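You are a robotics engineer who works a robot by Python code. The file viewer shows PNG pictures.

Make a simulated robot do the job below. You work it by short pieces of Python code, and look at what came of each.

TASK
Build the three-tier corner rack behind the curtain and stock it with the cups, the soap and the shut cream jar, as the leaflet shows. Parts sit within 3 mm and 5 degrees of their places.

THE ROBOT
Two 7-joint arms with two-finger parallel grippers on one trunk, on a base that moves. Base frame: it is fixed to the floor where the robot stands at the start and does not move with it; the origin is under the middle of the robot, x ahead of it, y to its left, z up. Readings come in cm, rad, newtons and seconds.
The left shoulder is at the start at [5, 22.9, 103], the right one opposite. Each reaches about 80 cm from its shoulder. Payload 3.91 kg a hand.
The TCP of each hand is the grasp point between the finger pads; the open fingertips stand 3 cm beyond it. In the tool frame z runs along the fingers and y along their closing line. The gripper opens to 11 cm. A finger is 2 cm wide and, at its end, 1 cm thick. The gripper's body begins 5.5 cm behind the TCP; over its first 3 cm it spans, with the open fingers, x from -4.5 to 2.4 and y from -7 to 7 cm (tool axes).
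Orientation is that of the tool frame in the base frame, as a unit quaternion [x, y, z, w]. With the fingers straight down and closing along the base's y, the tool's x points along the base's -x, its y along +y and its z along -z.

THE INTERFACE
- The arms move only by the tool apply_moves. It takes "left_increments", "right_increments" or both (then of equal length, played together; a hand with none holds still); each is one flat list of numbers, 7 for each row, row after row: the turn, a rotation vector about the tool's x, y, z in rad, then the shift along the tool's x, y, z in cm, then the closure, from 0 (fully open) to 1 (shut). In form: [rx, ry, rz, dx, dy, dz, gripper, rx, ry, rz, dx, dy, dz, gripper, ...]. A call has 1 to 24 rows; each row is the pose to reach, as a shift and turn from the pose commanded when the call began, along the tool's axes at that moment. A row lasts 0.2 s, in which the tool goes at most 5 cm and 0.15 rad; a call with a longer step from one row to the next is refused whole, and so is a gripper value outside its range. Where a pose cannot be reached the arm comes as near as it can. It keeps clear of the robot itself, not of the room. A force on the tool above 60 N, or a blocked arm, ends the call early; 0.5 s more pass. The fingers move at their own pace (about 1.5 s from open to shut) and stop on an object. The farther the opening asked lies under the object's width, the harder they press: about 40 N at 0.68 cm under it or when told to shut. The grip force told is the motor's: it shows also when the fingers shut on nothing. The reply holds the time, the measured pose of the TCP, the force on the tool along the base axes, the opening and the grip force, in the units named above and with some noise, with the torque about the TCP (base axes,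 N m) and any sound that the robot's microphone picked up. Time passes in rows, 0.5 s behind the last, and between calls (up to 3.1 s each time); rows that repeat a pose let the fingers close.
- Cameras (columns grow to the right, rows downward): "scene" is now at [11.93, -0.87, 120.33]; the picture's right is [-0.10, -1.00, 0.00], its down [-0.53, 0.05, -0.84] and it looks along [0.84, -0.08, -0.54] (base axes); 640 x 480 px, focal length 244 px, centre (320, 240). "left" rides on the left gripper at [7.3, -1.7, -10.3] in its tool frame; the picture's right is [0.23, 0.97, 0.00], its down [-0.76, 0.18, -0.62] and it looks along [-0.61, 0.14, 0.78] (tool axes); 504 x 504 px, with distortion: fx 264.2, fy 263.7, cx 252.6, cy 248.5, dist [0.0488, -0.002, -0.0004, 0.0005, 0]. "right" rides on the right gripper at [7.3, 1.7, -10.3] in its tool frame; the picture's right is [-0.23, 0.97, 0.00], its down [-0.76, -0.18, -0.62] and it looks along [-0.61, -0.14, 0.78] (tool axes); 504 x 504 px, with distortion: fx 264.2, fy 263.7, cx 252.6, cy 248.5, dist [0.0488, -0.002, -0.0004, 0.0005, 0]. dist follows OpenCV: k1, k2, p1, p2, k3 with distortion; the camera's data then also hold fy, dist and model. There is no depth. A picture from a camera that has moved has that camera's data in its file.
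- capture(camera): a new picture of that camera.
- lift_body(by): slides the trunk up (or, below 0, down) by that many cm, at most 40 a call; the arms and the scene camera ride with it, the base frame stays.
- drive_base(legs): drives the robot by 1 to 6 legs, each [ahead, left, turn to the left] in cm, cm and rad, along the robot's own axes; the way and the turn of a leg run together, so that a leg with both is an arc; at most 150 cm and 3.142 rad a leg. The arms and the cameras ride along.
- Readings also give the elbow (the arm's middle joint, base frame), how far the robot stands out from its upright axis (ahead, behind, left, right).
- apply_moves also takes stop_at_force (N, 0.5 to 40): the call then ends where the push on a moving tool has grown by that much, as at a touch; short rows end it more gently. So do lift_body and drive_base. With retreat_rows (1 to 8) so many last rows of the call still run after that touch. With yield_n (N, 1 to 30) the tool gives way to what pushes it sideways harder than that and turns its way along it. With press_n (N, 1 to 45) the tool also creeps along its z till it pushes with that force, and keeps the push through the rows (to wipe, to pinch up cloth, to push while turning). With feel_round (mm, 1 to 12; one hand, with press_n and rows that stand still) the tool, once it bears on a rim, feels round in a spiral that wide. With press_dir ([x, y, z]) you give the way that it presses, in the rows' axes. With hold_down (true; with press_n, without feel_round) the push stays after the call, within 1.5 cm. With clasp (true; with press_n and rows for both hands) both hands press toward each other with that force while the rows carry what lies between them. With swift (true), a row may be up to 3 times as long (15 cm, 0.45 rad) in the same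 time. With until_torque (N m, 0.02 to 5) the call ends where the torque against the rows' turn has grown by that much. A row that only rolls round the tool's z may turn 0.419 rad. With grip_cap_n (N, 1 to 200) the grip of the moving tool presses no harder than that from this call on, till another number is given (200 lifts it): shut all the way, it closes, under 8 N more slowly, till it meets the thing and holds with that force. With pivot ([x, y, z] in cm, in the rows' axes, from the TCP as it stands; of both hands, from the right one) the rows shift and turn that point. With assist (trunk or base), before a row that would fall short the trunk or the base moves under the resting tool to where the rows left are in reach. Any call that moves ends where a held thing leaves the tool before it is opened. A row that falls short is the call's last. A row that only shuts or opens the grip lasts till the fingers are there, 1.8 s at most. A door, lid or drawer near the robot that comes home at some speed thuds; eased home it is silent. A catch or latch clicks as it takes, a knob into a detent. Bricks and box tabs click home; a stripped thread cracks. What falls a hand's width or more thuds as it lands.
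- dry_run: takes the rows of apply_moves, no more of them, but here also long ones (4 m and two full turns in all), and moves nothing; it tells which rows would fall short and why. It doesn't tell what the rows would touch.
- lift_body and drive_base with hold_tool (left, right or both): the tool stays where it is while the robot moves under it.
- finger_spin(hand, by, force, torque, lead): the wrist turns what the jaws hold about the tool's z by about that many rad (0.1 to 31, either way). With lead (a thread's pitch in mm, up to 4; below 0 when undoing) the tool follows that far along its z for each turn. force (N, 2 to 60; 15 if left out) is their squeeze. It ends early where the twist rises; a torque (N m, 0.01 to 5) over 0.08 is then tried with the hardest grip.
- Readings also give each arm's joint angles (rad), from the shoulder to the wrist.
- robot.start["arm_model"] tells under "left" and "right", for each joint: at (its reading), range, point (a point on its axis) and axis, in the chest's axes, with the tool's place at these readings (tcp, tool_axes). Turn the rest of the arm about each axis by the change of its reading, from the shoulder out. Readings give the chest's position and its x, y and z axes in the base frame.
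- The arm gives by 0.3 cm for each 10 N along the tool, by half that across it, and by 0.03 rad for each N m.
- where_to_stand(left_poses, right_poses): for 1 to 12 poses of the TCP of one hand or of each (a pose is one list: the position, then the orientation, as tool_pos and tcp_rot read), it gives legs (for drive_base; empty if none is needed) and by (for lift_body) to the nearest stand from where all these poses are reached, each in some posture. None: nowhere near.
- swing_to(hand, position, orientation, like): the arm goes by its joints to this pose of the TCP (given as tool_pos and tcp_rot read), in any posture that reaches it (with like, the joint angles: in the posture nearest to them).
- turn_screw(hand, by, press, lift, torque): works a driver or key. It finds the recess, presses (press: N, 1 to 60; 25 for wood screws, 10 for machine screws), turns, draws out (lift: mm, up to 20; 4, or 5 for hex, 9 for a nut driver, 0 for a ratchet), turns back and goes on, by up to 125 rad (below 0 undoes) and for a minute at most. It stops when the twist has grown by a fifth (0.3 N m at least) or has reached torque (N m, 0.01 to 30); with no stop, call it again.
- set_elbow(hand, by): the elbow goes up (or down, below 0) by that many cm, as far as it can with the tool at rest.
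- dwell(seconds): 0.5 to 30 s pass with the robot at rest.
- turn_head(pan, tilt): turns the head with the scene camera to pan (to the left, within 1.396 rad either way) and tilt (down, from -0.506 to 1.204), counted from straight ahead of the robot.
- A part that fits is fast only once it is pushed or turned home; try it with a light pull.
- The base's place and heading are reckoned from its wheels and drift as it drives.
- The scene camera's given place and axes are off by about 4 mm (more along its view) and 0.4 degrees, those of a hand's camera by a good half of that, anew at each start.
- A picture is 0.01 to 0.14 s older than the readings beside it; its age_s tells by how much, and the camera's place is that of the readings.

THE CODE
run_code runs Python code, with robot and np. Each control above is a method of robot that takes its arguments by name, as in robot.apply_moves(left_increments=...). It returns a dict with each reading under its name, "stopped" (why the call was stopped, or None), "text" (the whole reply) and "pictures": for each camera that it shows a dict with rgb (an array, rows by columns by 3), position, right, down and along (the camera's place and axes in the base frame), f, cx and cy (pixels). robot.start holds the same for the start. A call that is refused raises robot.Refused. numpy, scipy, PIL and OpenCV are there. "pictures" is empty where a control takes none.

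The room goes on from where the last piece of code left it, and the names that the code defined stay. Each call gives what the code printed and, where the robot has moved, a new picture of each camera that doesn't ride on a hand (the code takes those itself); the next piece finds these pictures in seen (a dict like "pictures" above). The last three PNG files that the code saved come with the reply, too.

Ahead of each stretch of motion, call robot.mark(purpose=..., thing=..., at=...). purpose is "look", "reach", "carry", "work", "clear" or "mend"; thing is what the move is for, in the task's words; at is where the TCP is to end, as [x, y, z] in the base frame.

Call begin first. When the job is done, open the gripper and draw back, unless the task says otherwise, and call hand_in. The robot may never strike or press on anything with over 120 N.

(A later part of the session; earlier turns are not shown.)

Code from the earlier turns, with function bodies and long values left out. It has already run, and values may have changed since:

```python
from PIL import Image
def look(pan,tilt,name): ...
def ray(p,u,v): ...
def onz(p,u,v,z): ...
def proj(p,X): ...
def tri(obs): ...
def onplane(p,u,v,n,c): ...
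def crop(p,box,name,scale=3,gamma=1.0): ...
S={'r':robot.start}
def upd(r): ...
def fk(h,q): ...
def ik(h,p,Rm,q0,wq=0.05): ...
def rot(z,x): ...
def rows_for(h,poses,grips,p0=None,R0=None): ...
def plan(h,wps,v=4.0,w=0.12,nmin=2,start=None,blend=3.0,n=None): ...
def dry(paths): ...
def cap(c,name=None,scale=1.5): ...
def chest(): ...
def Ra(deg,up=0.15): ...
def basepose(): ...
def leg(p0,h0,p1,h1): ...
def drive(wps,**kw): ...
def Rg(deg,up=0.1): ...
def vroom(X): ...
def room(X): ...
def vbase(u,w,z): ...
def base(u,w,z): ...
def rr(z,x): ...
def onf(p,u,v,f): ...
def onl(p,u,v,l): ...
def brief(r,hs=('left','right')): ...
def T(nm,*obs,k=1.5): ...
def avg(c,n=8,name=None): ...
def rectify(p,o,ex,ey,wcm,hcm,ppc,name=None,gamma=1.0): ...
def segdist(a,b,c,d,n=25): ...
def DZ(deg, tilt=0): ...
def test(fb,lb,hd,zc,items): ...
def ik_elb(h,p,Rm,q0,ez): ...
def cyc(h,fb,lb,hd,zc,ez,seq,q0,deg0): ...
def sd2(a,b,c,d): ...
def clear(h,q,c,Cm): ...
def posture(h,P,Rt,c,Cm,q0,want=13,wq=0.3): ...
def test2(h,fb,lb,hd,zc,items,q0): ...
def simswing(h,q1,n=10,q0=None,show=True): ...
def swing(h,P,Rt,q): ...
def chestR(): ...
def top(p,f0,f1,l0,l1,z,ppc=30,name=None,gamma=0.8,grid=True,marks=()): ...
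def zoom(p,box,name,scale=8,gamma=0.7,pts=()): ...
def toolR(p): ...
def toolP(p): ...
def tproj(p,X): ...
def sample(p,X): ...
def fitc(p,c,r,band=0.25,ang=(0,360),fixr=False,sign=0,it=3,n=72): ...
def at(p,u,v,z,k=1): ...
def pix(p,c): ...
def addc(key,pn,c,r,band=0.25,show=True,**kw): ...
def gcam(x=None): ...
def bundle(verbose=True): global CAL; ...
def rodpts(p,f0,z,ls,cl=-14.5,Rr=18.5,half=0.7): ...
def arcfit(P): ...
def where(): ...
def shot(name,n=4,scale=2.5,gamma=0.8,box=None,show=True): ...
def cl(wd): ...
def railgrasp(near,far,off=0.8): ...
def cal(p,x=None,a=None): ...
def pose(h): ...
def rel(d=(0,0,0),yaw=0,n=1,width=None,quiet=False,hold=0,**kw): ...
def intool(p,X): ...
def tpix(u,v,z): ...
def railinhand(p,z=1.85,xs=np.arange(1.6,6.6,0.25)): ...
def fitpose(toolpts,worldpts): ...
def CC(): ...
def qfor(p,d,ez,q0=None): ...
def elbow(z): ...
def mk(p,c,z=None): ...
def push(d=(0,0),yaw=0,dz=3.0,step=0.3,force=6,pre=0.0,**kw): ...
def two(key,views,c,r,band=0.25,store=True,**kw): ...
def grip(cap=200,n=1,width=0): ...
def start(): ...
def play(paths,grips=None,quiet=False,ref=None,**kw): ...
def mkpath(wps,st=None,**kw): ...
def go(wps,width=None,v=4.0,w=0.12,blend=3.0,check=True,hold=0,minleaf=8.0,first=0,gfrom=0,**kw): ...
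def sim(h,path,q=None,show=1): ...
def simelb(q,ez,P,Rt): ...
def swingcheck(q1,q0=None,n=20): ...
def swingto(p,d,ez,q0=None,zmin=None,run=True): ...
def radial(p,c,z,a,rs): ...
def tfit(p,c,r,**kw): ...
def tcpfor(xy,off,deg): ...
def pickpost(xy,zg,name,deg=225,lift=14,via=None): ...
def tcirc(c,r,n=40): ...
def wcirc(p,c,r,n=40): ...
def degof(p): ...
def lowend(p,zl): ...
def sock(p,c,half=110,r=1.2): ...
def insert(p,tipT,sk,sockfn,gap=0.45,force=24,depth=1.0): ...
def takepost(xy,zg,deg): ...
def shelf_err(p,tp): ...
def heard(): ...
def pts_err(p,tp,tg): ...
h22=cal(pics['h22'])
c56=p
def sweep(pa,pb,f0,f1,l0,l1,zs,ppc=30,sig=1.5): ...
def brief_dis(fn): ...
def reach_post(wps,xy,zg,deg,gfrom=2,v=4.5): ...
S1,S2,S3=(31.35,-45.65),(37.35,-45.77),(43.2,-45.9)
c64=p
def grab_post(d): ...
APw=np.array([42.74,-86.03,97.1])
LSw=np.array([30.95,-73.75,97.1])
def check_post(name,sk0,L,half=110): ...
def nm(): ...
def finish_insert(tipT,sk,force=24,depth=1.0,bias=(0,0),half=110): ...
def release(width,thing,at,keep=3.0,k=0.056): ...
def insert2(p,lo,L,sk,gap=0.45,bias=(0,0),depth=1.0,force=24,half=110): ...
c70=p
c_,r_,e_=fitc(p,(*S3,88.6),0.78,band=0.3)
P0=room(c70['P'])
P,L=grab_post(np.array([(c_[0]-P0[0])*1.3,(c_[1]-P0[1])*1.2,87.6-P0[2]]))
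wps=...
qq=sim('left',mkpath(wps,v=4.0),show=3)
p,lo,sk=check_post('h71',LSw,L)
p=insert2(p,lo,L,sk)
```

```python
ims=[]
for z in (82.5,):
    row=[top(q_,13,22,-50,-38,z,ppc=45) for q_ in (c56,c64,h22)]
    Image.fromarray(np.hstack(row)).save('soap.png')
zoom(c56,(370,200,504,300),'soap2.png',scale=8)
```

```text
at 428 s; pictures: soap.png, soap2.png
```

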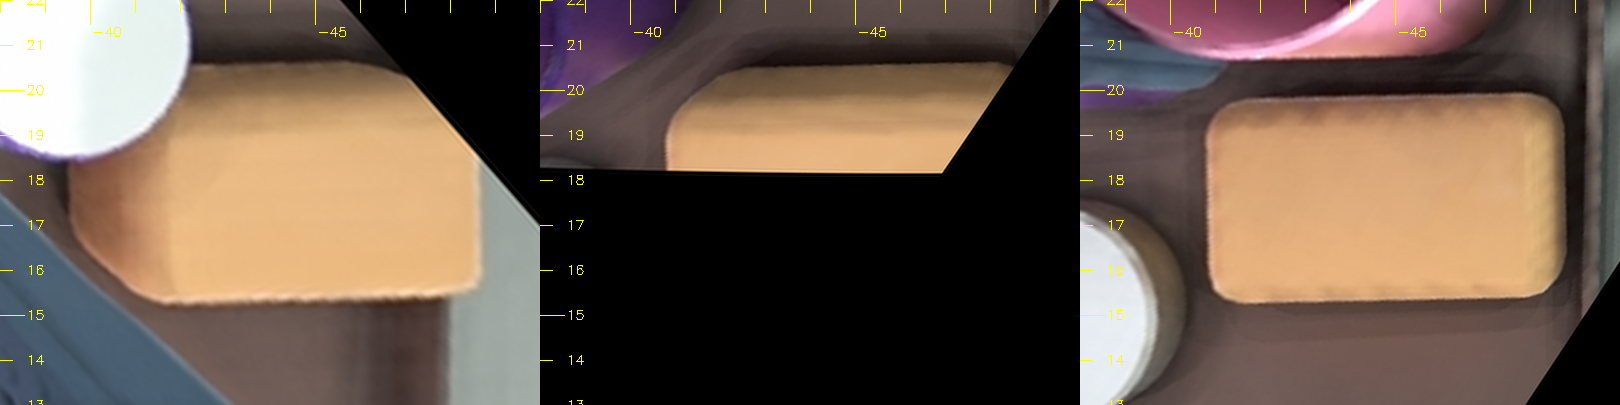

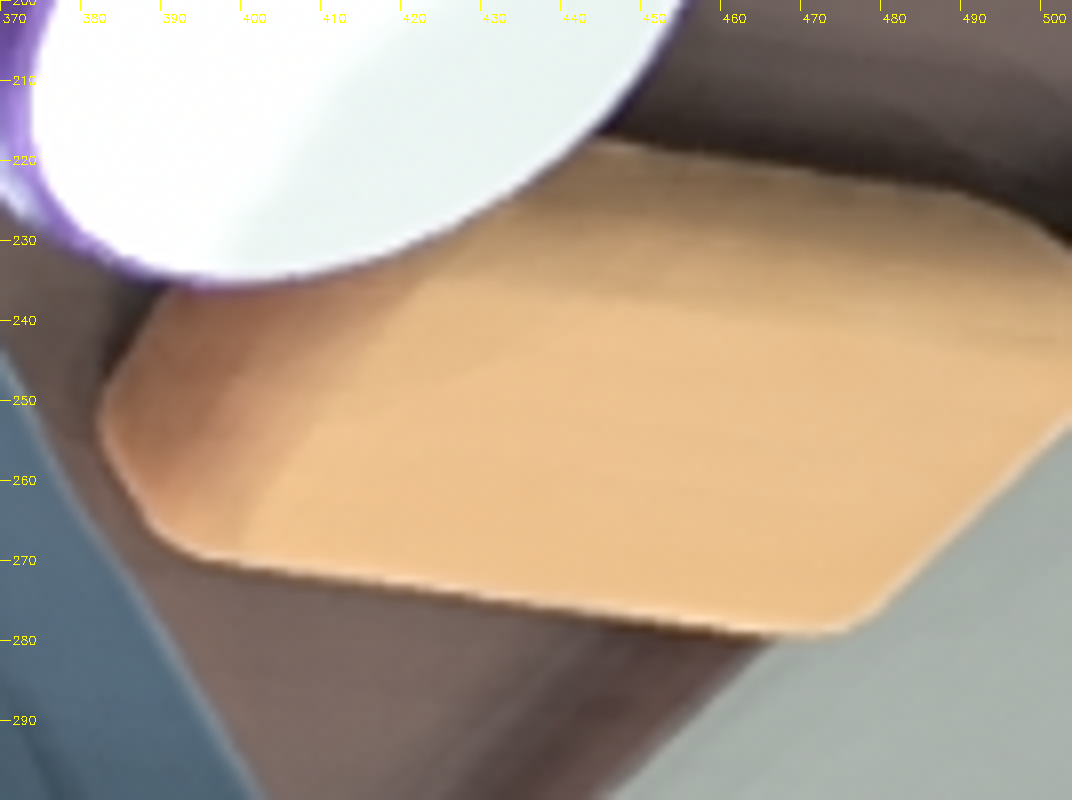

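```python
def camclear(path):
    A=np.array([17.2,-61,108.]);B=np.array([13.6,-102,108.]); best=99
    for P_,R_ in path:
        c=room(P_+R_.apply([7.3,-1.7,-10.3]))
        u=np.clip((c[:2]-A[:2])@(B-A)[:2]/((B-A)[:2]@(B-A)[:2]),0,1); n_=A+u*(B-A)
        dd=c-n_; dd[2]=max(dd[2],0); best=min(best,np.linalg.norm(dd))
    return best
release(3.6,'short post',(30.7,-73.9,110))
P=room(pose('left')[0])
wps=[((P[0],P[1],110),225),((30.5,-62,109),235),((28,-49,102),255),((18.5,-44.2,94),271),((17.55,-44.65,88.5),271.05)]
path=mkpath(wps,v=4.5); print('cam',camclear(path)); qq=sim('left',path,show=3)
robot.mark(purpose='reach',thing='soap',at=list(base(17.55,-44.65,84.65)))
go(wps,v=4.5,width=6.4,gfrom=2,hold=1)
p=shot('h73',n=4,scale=2,box=(0,0,504,330)); c73=p
top(p,11,24,-52,-37,82.2,ppc=50,name='t73.png')
```

```text
t=428.6 stopped=None
 left: room [ 30.7  -73.9  103.18] F [0.38 0.12 0.4 ] w 3.54 gf 0.0 elbow [ 18.42 -46.53 120.5 ] q [ 1.3   1.26 -1.27  1.73 -1.64  1.62 -1.13]
cam 9.341156601924848
sim 0 [ 30.67 -74.01 105.34] elb [ 18.55 -46.59 121.24] q [ 1.34  1.26 -1.25  1.72 -1.63  1.67 -1.13] e0.00 leaf 15.9 least 15.9
sim 3 [ 30.55 -65.5  109.29] elb [ 14.84 -40.38 123.15] q [ 1.39  1.5  -1.22  1.81 -1.54  1.74 -1.15] e0.00 leaf 20.0 least 15.9
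sim 6 [ 28.88 -53.59 104.47] elb [  6.8  -33.25 125.26] q [ 1.32  1.85 -1.38  1.89 -1.52  1.51 -1.14] e0.00 leaf 20.3 least 15.9
sim 9 [ 22.35 -46.15  97.25] elb [ -0.6  -30.09 127.18] q [ 1.28  2.12 -1.67  2.04 -1.59  1.2  -0.98] e0.00 leaf 17.2 least 15.9
sim 12 [ 17.55 -44.65  88.5 ] elb [ -0.53 -30.04 126.57] q [ 1.28  2.11 -2.01  2.06 -1.79  0.9  -0.79] e0.00 leaf 15.7 least 15.7
sim 12 [ 17.55 -44.65  88.5 ] elb [ -0.53 -30.04 126.57] q [ 1.28  2.11 -2.01  2.06 -1.79  0.9  -0.79] e0.00 leaf 15.7 least 15.7
t=431.6 stopped=None
 left: room [ 17.03 -44.48  88.5 ] F [0.04 0.54 0.1 ] w 6.34 gf 0.0 elbow [ -0.81 -30.22 126.95] q [ 1.24  2.12 -1.99  2.08 -1.78  0.87 -0.79]
TCP [ 17.08 -44.47  88.48] deg 270.88 tilt mrad [-2.78 -1.31]
at 432 s; pictures: scene, h73.png, t73.png
```

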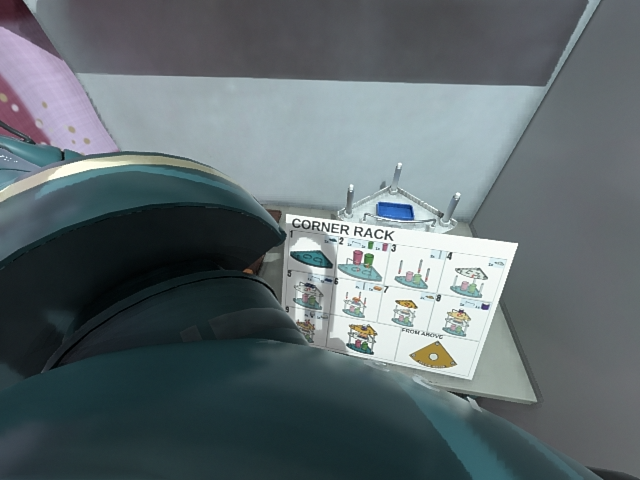

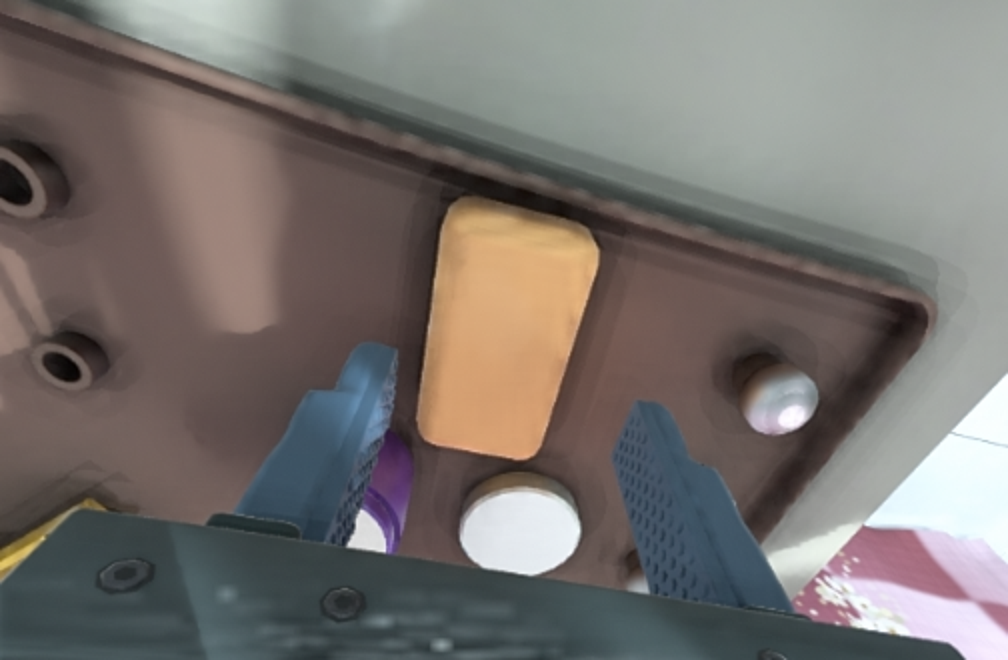

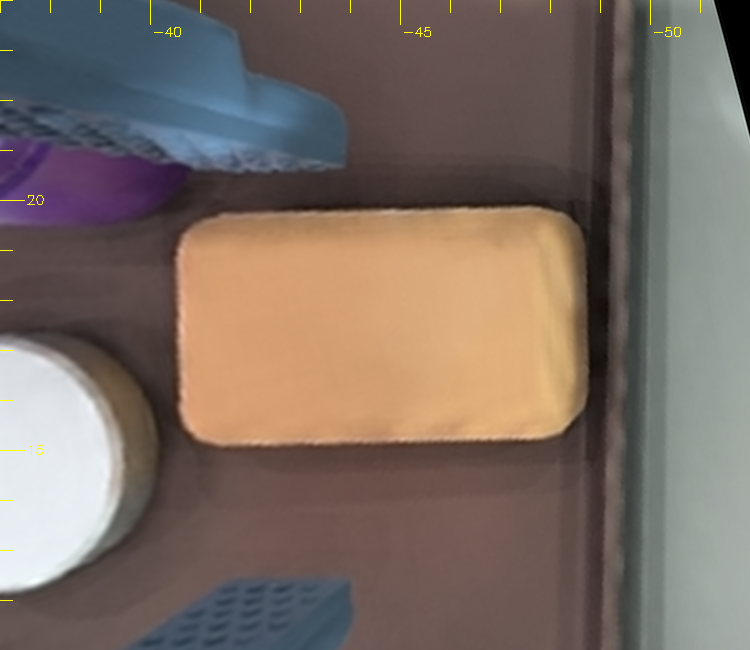

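```python
rel((0.34,-0.12,84.7-88.48),0.15,n=3,hold=1)
grip(18)
where()
p=shot('h74',n=4,scale=2,box=(0,0,504,330)); c74=p
top(p,11,24,-52,-37,82.2,ppc=50,name='t74.png')
```

```text
t=432.6 stopped=None
 left: room [ 17.69 -44.82  84.78] F [ 0.44 -0.07  0.5 ] w 6.34 gf 0.1 elbow [  2.73 -31.23 126.01] q [ 1.24  2.01 -2.1   1.99 -1.82  0.76 -0.73]
TCP [ 17.66 -44.77  84.69] deg 270.94 tilt mrad [-5.15 -1.43]
t=434.0 stopped=None
 left: room [ 17.68 -44.83  84.79] F [-0.48 -0.15 -0.4 ] w 4.52 gf 15.0 elbow [  2.73 -31.23 126.01] q [ 1.24  2.01 -2.1   1.99 -1.82  0.76 -0.73]
TCP [ 17.64 -44.77  84.71] deg 270.96 tilt mrad [-5.3  -1.14]
at 434 s; pictures: scene, h74.png, t74.png
```

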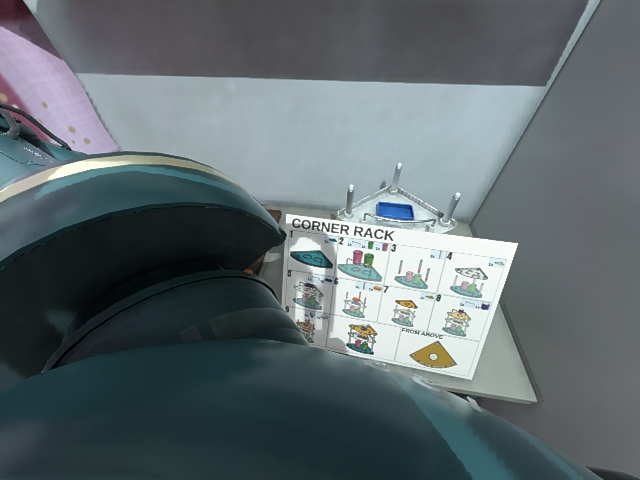

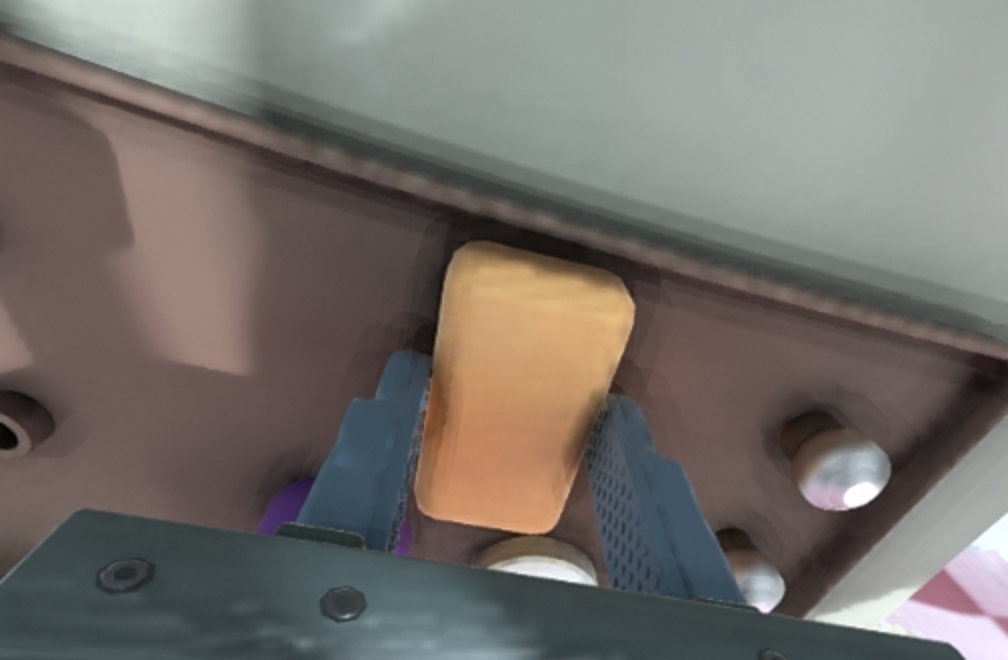

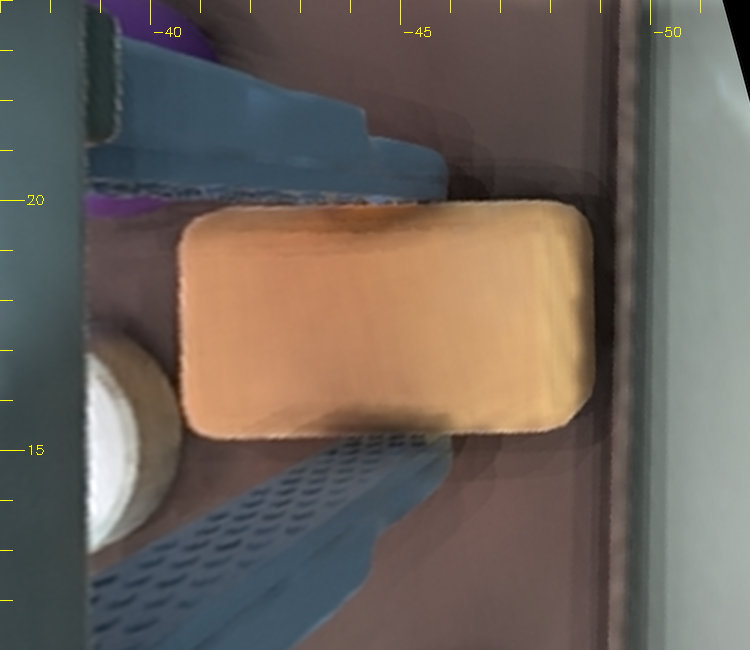

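```python
robot.mark(purpose='carry',thing='soap',at=list(base(32.75,-85.87,100.9)))
S['cmd']=None
wps=[((17.65,-44.7,90),271),((21,-44.5,97),271),((29,-51,107),270),((32.3,-66,112.5),269),((32.75,-85.87,112),269),((32.75,-85.87,103.2),269)]
path=mkpath(wps,v=4.0); print('cam',camclear(path)); qq=sim('left',path,show=3)
assert 1.0<qq[0]<2.0
go(wps,v=4.0,hold=1)
p=shot('h75',n=5,scale=2,box=(0,0,504,330)); c75=p
zt=room(p['P'])[2]
a=top(p,27,39,-93,-78,97.78,ppc=55); b=top(p,27,39,-93,-78,zt-2.51,ppc=55)
Image.fromarray(np.hstack([a,b])).save('ribs.png')
```

```text
cam 9.285675683588522
sim 0 [ 17.65 -44.74  86.61] elb [  1.33 -30.67 126.54] q [ 1.23  2.05 -2.04  2.03 -1.8   0.82 -0.76] e0.00 leaf 15.8 least 15.8
sim 3 [ 21.23 -44.92  97.07] elb [ -1.85 -29.88 128.11] q [ 1.24  2.17 -1.67  2.06 -1.58  1.16 -0.9 ] e0.00 leaf 17.8 least 15.7
sim 6 [ 27.52 -49.81 105.15] elb [  3.66 -31.67 126.59] q [ 1.28  1.98 -1.36  1.91 -1.48  1.48 -0.85] e0.00 leaf 21.9 least 15.7
sim 9 [ 30.78 -59.08 109.96] elb [ 11.34 -36.64 124.2 ] q [ 1.34  1.67 -1.17  1.81 -1.51  1.73 -0.66] e0.00 leaf 22.4 least 15.7
sim 12 [ 32.39 -69.91 112.4 ] elb [ 17.87 -45.07 122.65] q [ 1.43  1.31 -1.14  1.66 -1.58  1.87 -0.48] e0.00 leaf 19.6 least 15.7
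sim 15 [ 32.65 -81.33 112.11] elb [ 21.11 -55.03 122.22] q [ 1.48  0.97 -1.18  1.46 -1.66  1.88 -0.36] e0.00 leaf 15.1 least 15.1
sim 18 [ 32.75 -85.87 105.11] elb [ 21.23 -58.45 119.69] q [ 1.38  0.86 -1.23  1.36 -1.73  1.73 -0.35] e0.00 leaf 12.2 least 12.2
sim 19 [ 32.75 -85.87 103.2 ] elb [ 21.14 -58.32 118.97] q [ 1.34  0.86 -1.24  1.36 -1.75  1.69 -0.35] e0.00 leaf 11.6 least 11.6
sim 19 [ 32.75 -85.87 103.2 ] elb [ 21.14 -58.32 118.97] q [ 1.34  0.86 -1.24  1.36 -1.75  1.69 -0.35] e0.00 leaf 11.6 least 11.6
t=438.6 stopped=None
 left: room [ 32.9  -85.73 103.17] F [-0.35  0.1  -1.4 ] w 4.54 gf 15.2 elbow [ 21.15 -58.1  118.9 ] q [ 1.35  0.87 -1.25  1.37 -1.74  1.69 -0.34]
TCP [ 32.86 -85.68 103.1 ] deg 269.23 tilt mrad [4.76 1.74]
at 439 s; pictures: scene, h75.png, ribs.png
```

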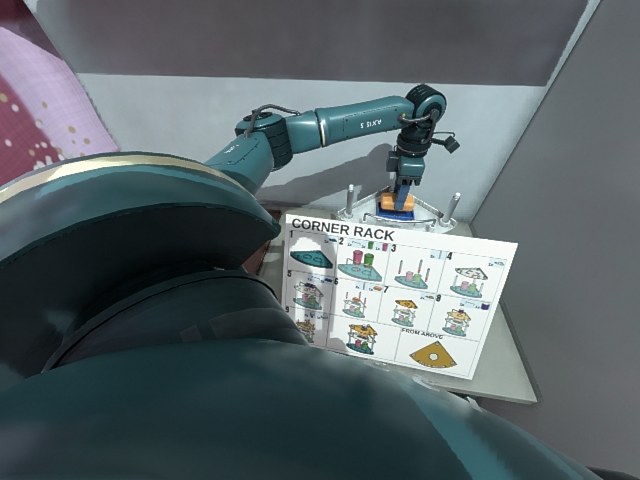

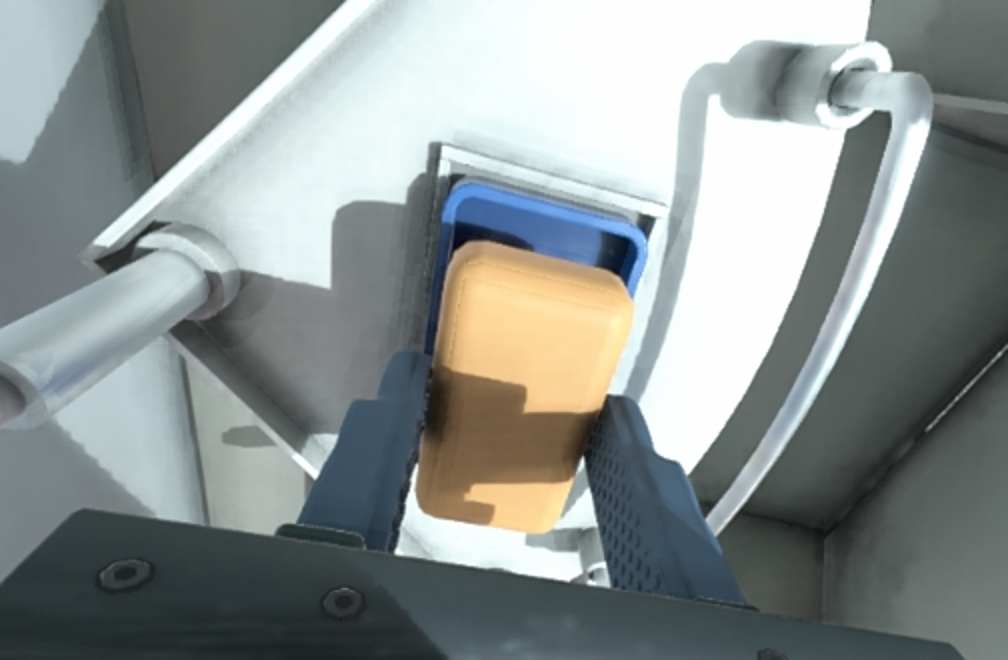

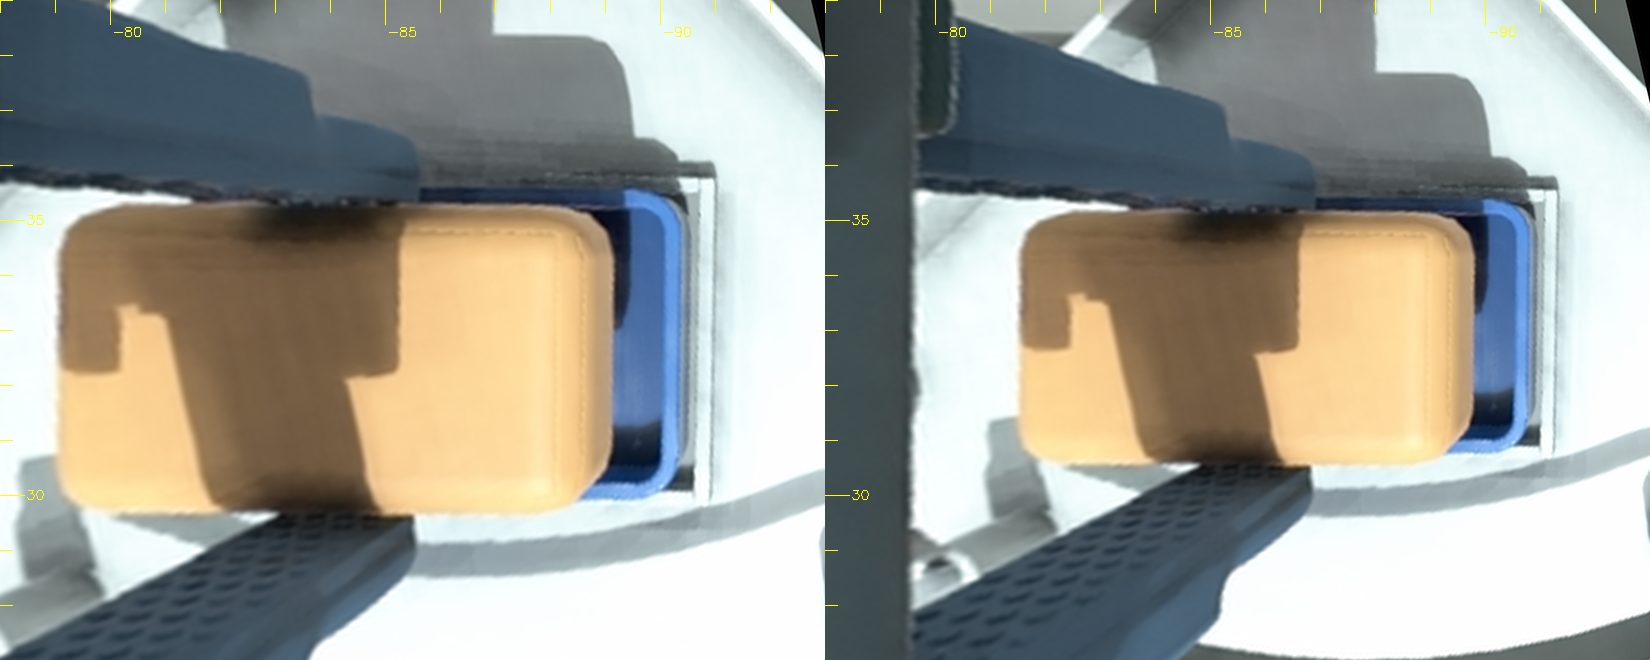

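```python
push((-0.04,-0.17),-0.2,dz=2.9,step=0.25,force=3,pre=0.7); heard()
p=shot('h76',n=4,scale=2,box=(0,0,504,330)); c76=p
```

```text
t=441.1 stopped=stopped in row 9 (left hand): the force on the tool changed by as much as was asked; the commanded pose now lies on the row's line, as far along as the tool got
 left: room [ 32.93 -85.92 100.87] F [0.23 0.28 0.3 ] w 4.54 gf 14.8 elbow [ 21.28 -58.37 118.09] q [ 1.31  0.86 -1.27  1.35 -1.76  1.64 -0.35]
TCP [ 32.96 -85.86 100.81] deg 269.22 tilt mrad [3.7  3.27]
torque [ 0.08  0.01 -0.01]
HEARD: []
at 441 s; pictures: scene, h76.png
```

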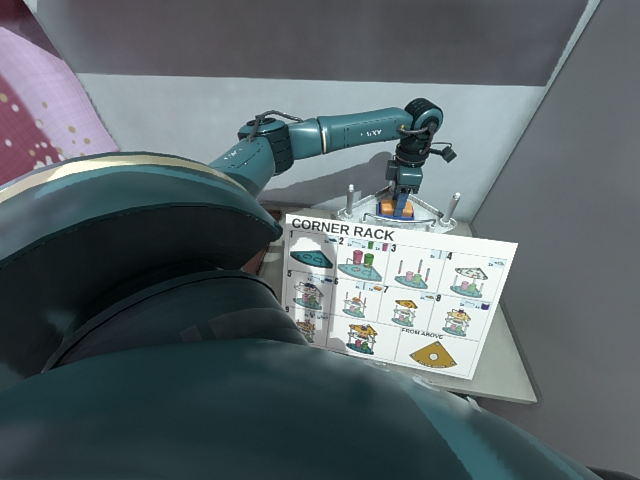

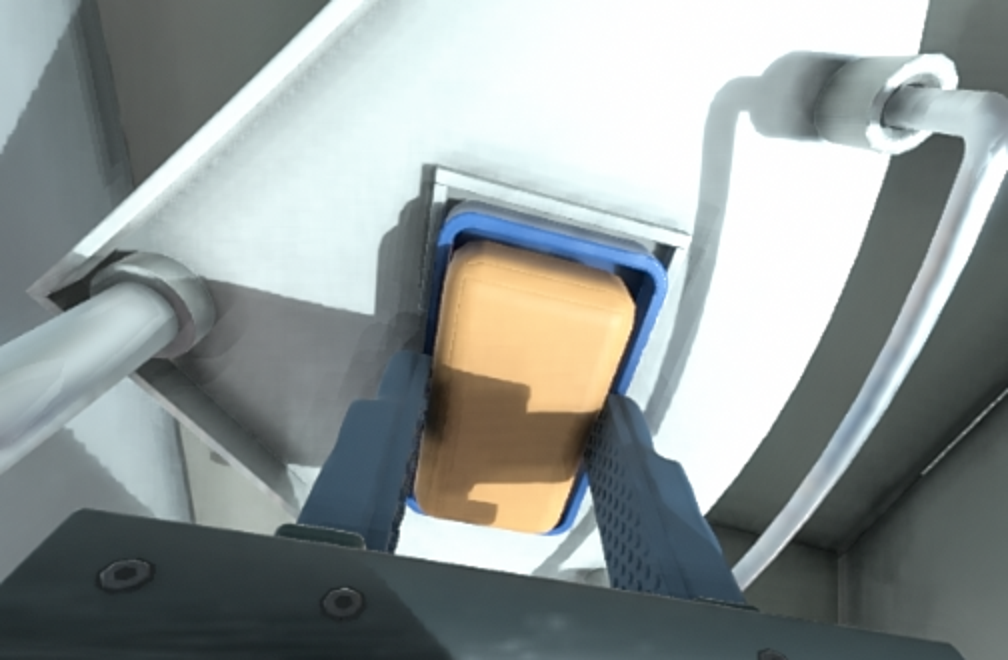

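```python
release(6.0,'soap',(32.9,-85.8,113))
p=shot('h77',n=3,show=False); zoom(p,(180,60,360,290),'z77.png',scale=4,gamma=0.9)
go([((32.9,-85.8,106),269),((32.5,-85,114),275)],v=4.0,hold=1)
p=shot('h78',n=5,scale=2,box=(0,0,504,330)); c78=p
for c in (APw,LSw):
    print(fitc(p,(c[0],c[1],104.15),0.78,band=0.25))
```

```text
t=441.6 stopped=None
 left: room [ 32.93 -85.92 100.86] F [-0.51 -0.06  0.4 ] w 5.92 gf 0.0 elbow [ 21.28 -58.37 118.09] q [ 1.31  0.86 -1.27  1.35 -1.76  1.64 -0.35]
sim 4 [ 32.5 -85.  114. ] elb [ 21.44 -58.8  123.23] q [ 1.54  0.85 -1.19  1.35 -1.67  1.91 -0.24] e0.00 leaf 15.3 least 11.5
t=443.1 stopped=None
 left: room [ 32.53 -85.23 113.96] F [ 0.25 -0.13  0.1 ] w 5.92 gf 0.0 elbow [ 21.74 -58.59 124.55] q [ 1.61  0.86 -1.3   1.35 -1.61  1.86 -0.23]
TCP [ 32.53 -85.23 113.95] deg 274.99 tilt mrad [ 0.62 -4.02]
(array([ 42.78, -85.97, 104.15]), np.float64(0.786099172687944), 0.016322162737162298)
(array([ 30.86, -73.71, 104.15]), np.float64(0.7812292512639257), 0.015245270067922884)
at 443 s; pictures: scene, z77.png, h78.png
```

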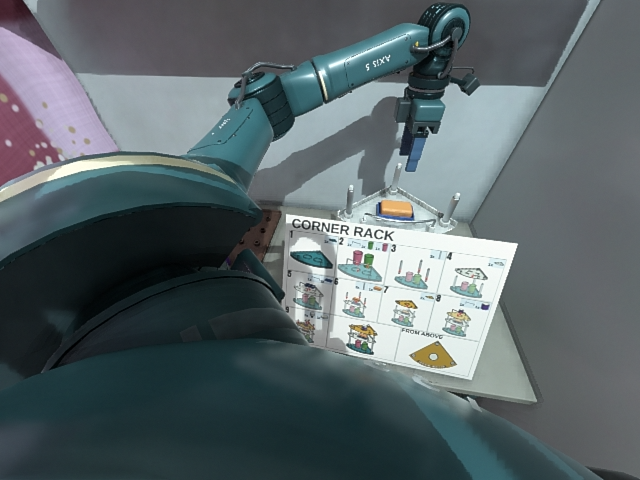

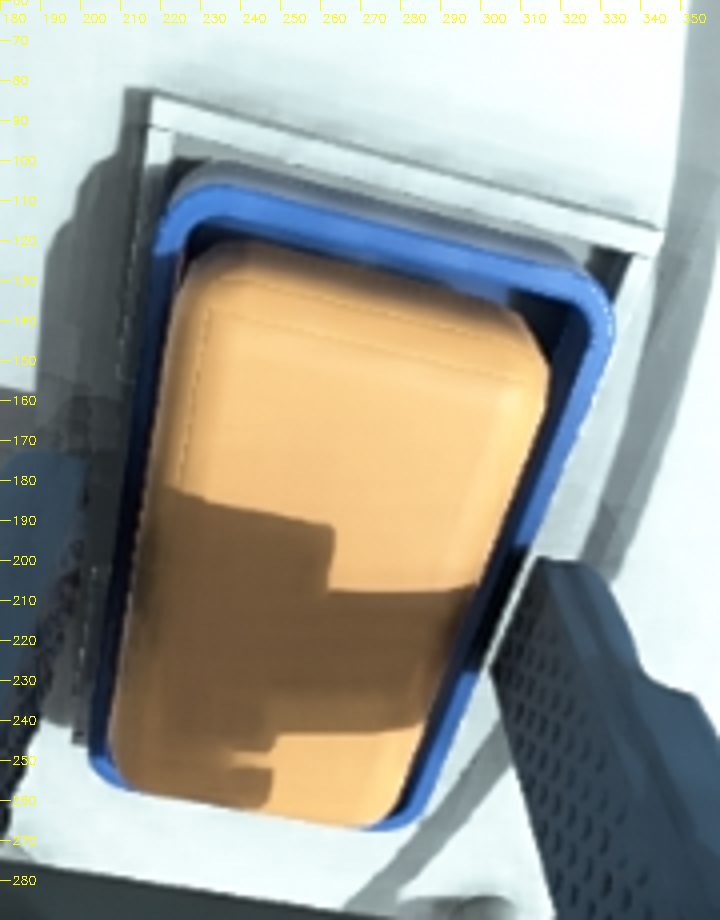

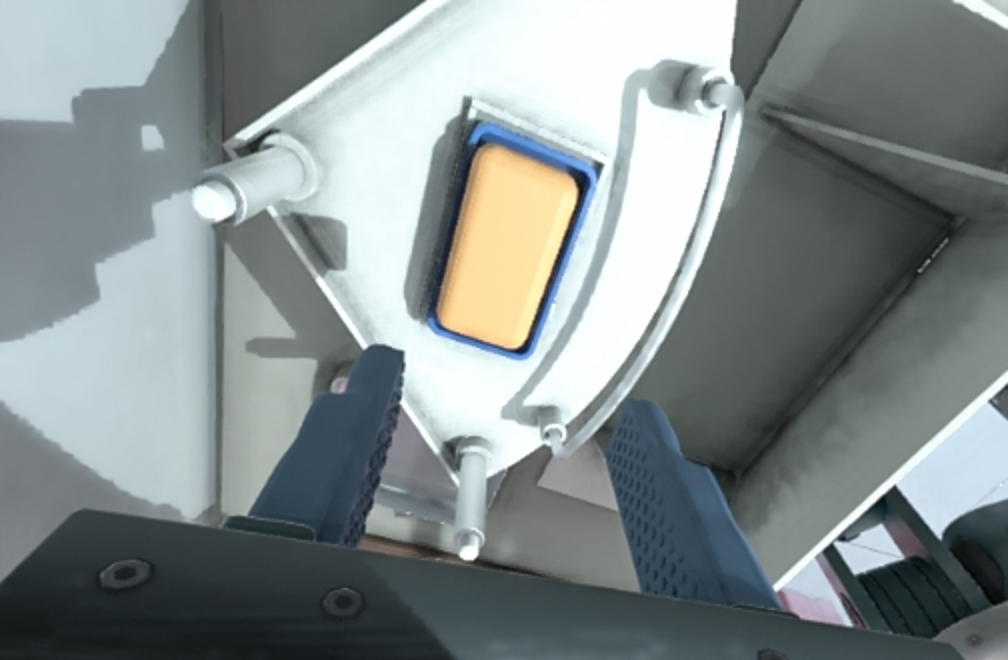

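```python
robot.mark(purpose='reach',thing='yellow shelf',at=list(base(34.5,-19.5,85.2)))
wps=[((33,-62,112.5),300),((34,-32,103),345),((34.5,-19.5,96.5),358.85)]
qq=sim('left',mkpath(wps,v=4.5),show=3)
go(wps,v=4.5,width=8.0,hold=1)
p=shot('h79',n=5,scale=2,box=(0,0,504,330)); c79=p
top(p,24,50,-37,-3,83.1,ppc=30,name='t79.png')
```

```text
sim 0 [ 32.57 -83.09 113.82] elb [ 21.36 -56.47 124.23] q [ 1.6   0.93 -1.3   1.41 -1.6   1.86 -0.2 ] e0.00 leaf 16.4 least 16.4
sim 3 [ 32.83 -70.2  113.01] elb [ 18.05 -45.36 123.65] q [ 1.56  1.31 -1.28  1.64 -1.55  1.85 -0.1 ] e0.00 leaf 20.2 least 16.4
sim 6 [ 33.15 -57.53 111.08] elb [ 11.94 -37.19 123.71] q [ 1.52  1.64 -1.31  1.7  -1.54  1.78 -0.1 ] e0.00 leaf 23.5 least 16.4
sim 9 [ 33.56 -45.22 107.19] elb [  6.22 -32.88 124.11] q [ 1.49  1.87 -1.42  1.59 -1.54  1.64 -0.12] e0.00 leaf 27.0 least 16.4
sim 12 [ 33.97 -32.94 103.24] elb [  3.99 -31.69 124.08] q [ 1.48  1.96 -1.56  1.3  -1.52  1.51 -0.18] e0.00 leaf 28.9 least 16.4
sim 15 [ 34.42 -21.41  97.49] elb [  7.67 -33.78 122.42] q [ 1.59  1.81 -1.92  0.7  -1.32  1.35 -0.42] e0.00 leaf 27.1 least 16.4
sim 16 [ 34.5 -19.5  96.5] elb [  9.67 -35.26 121.76] q [ 1.67  1.73 -2.15  0.5  -1.16  1.33 -0.52] e0.00 leaf 25.8 least 16.4
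sim 16 [ 34.5 -19.5  96.5] elb [  9.67 -35.26 121.76] q [ 1.67  1.73 -2.15  0.5  -1.16  1.33 -0.52] e0.00 leaf 25.8 least 16.4
t=447.2 stopped=None
 left: room [ 34.84 -19.35  96.67] F [ 0.3  -0.95  0.4 ] w 7.96 gf 0.1 elbow [  9.98 -35.6  122.01] q [ 1.58  1.71 -2.14  0.48 -1.07  1.32 -0.55]
TCP [ 34.8  -19.34  96.61] deg 358.54 tilt mrad [3.34 4.29]
at 447 s; pictures: scene, h79.png, t79.png
```

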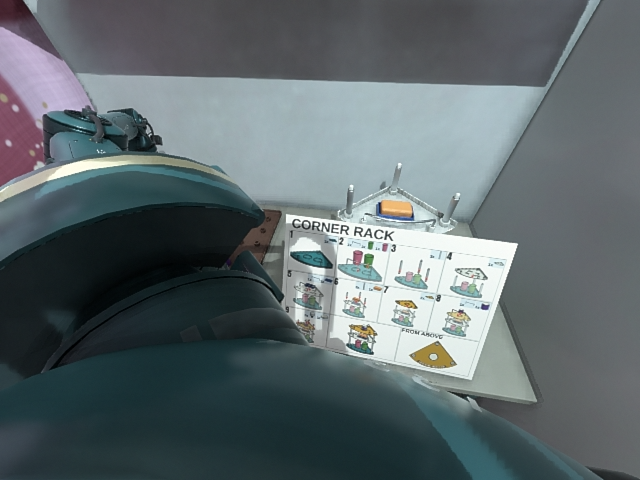

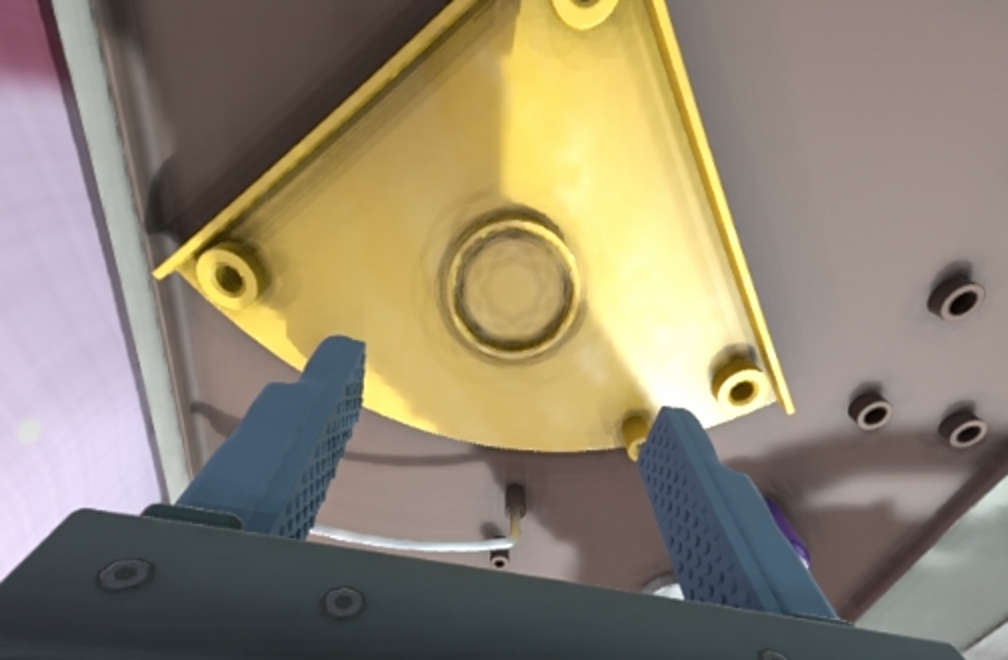

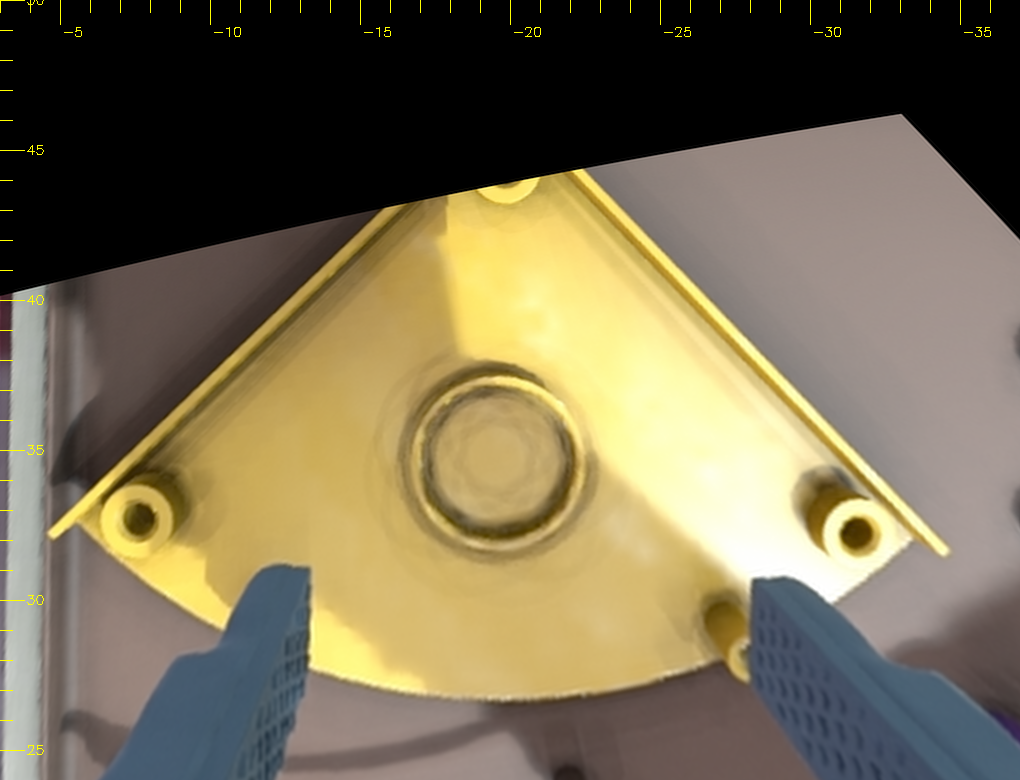

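```python
r=robot.lift_body(by=-9.5); upd(r); brief(r); S['cmd']=None
where()
p=shot('h80',n=5,scale=2,box=(0,0,504,330)); c80=p
for nme,c,r_ in [('YR',(32.25,-31.5,83.15),1.2),('YL',(32.65,-7.6,83.15),1.2),('ring',(34.5,-19.6,82.6),2.95),('ringin',(34.5,-19.6,82.6),2.65)]:
    try: two(nme,['h79','h80'],c,r_,band=0.18,store=False)
    except Exception as e: print(nme,e)
top(p,28,41,-34,-5,82.6,ppc=40,name='t80.png')
```

```text
t=448.9 stopped=None
 left: room [ 34.89 -19.38  87.23] F [ 1.07 -0.08  0.5 ] w 7.96 gf 0.1 elbow [ 10.18 -35.57 112.45] q [ 1.63  1.71 -2.15  0.47 -1.1   1.33 -0.54]
 right: room [ -52.9  -101.85   36.64] F [-0.03  0.1  -0.4 ] w 10.99 gf 0.1 elbow [-53.36 -96.58  85.41] q [-0.25  0.42 -0.68  0.56 -2.28  0.16 -0.64]
TCP [ 34.83 -19.38  87.2 ] deg 358.64 tilt mrad [3.69 4.35]
YR [ 32.21 -31.58  83.25] [(1.24, 0.006), (1.21, 0.007)] [0.0, 0.0]
YL [32.73 -7.69 83.38] [(1.19, 0.006), (1.19, 0.006)] [0.03, 0.03]
ring [ 34.66 -19.57  82.81] [(2.89, 0.021), (2.93, 0.016)] [0.03, 0.03]
ringin [ 34.49 -19.61  82.76] [(2.64, 0.023), (2.61, 0.005)] [0.01, 0.01]
at 449 s; pictures: scene, h80.png, t80.png
```

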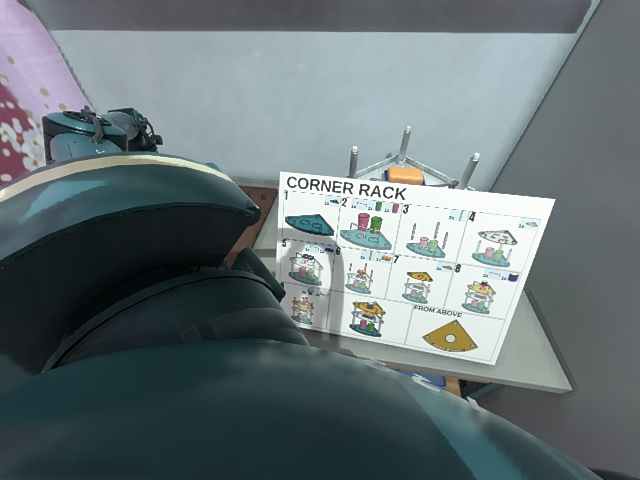

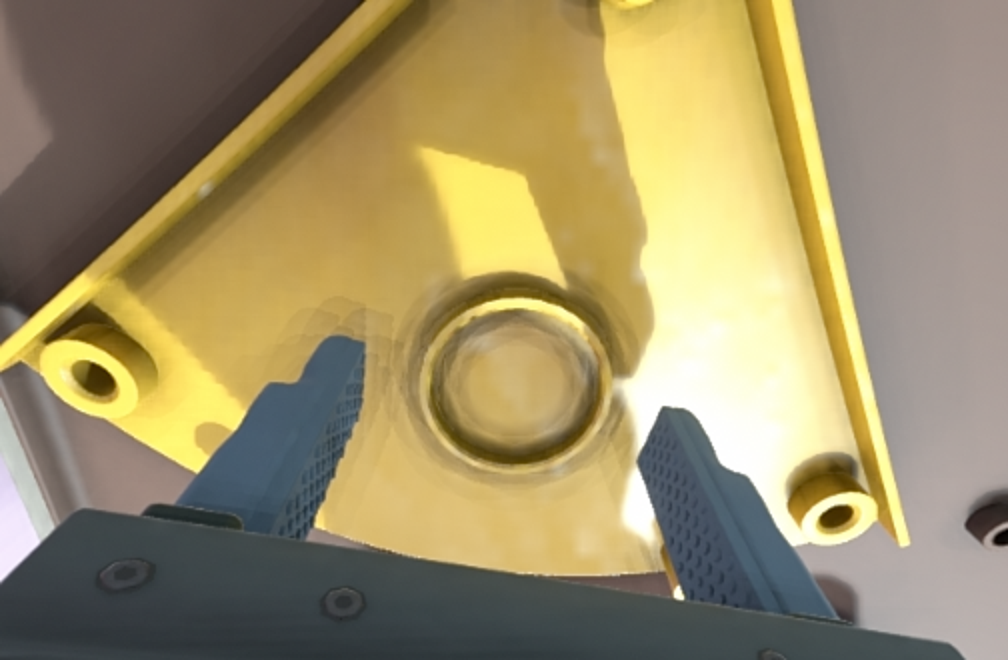

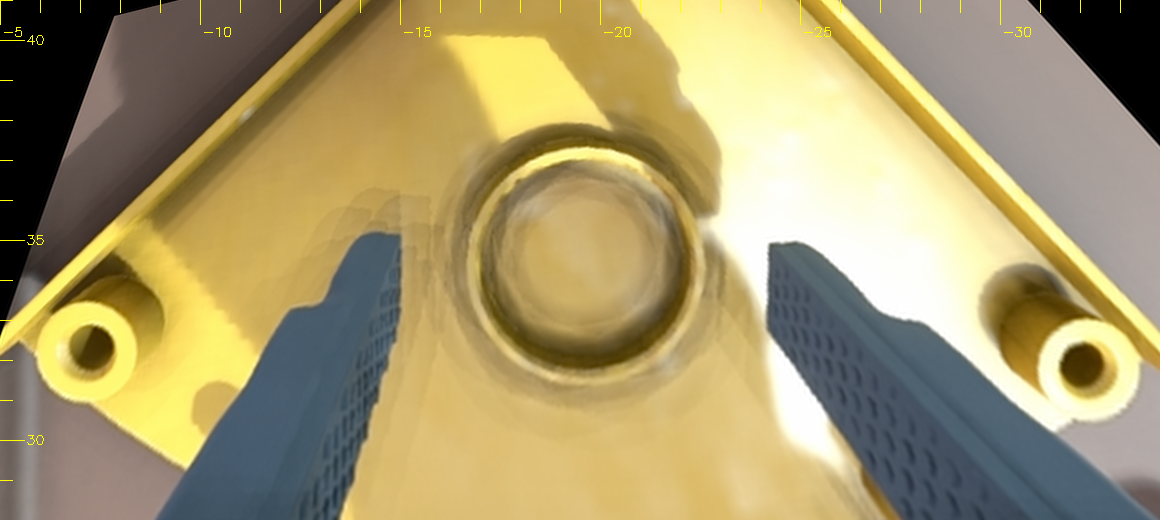

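```python
push((-0.27,-0.18),0.2,dz=2.6,step=0.25,force=3,pre=1.0)
P=room(pose('left')[0])
assert abs(P[2]-85.1)<0.3, P
if abs(P[0]-34.5)>0.25 or abs(P[1]+19.6)>0.25:
    print('off',P)
else:
    grip(40); where()
p=shot('h81',n=5,scale=2,box=(0,0,504,330)); c81=p
for c in [(32.21,-31.58,83.28),(32.7,-7.55,83.28)]:
    print(fitc(p,c,1.2,band=0.25))
```

```text
t=451.2 stopped=stopped in row 8 (left hand): the force on the tool changed by as much as was asked; the commanded pose now lies on the row's line, as far along as the tool got
 left: room [ 34.51 -19.57  85.06] F [-0.19  0.26 -0.5 ] w 7.96 gf 0.1 elbow [ 10.38 -36.05 111.76] q [ 1.68  1.69 -2.37  0.47 -0.94  1.26 -0.56]
TCP [ 34.5  -19.51  85.  ] deg 358.63 tilt mrad [1.64 3.16]
torque [ 0.01  0.   -0.01]
t=452.2 stopped=None
 left: room [ 34.51 -19.56  85.07] F [ 0.41 -0.29 -0.7 ] w 5.81 gf 39.8 elbow [ 10.38 -36.05 111.76] q [ 1.68  1.69 -2.37  0.47 -0.94  1.26 -0.56]
TCP [ 34.49 -19.51  85.01] deg 358.63 tilt mrad [1.59 2.8 ]
(array([ 32.18, -31.45,  83.28]), np.float64(1.205976336694733), 0.0075000155026877105)
(array([32.64, -7.51, 83.28]), np.float64(1.1963443008777528), 0.004587766188405361)
at 452 s; pictures: scene, h81.png
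```

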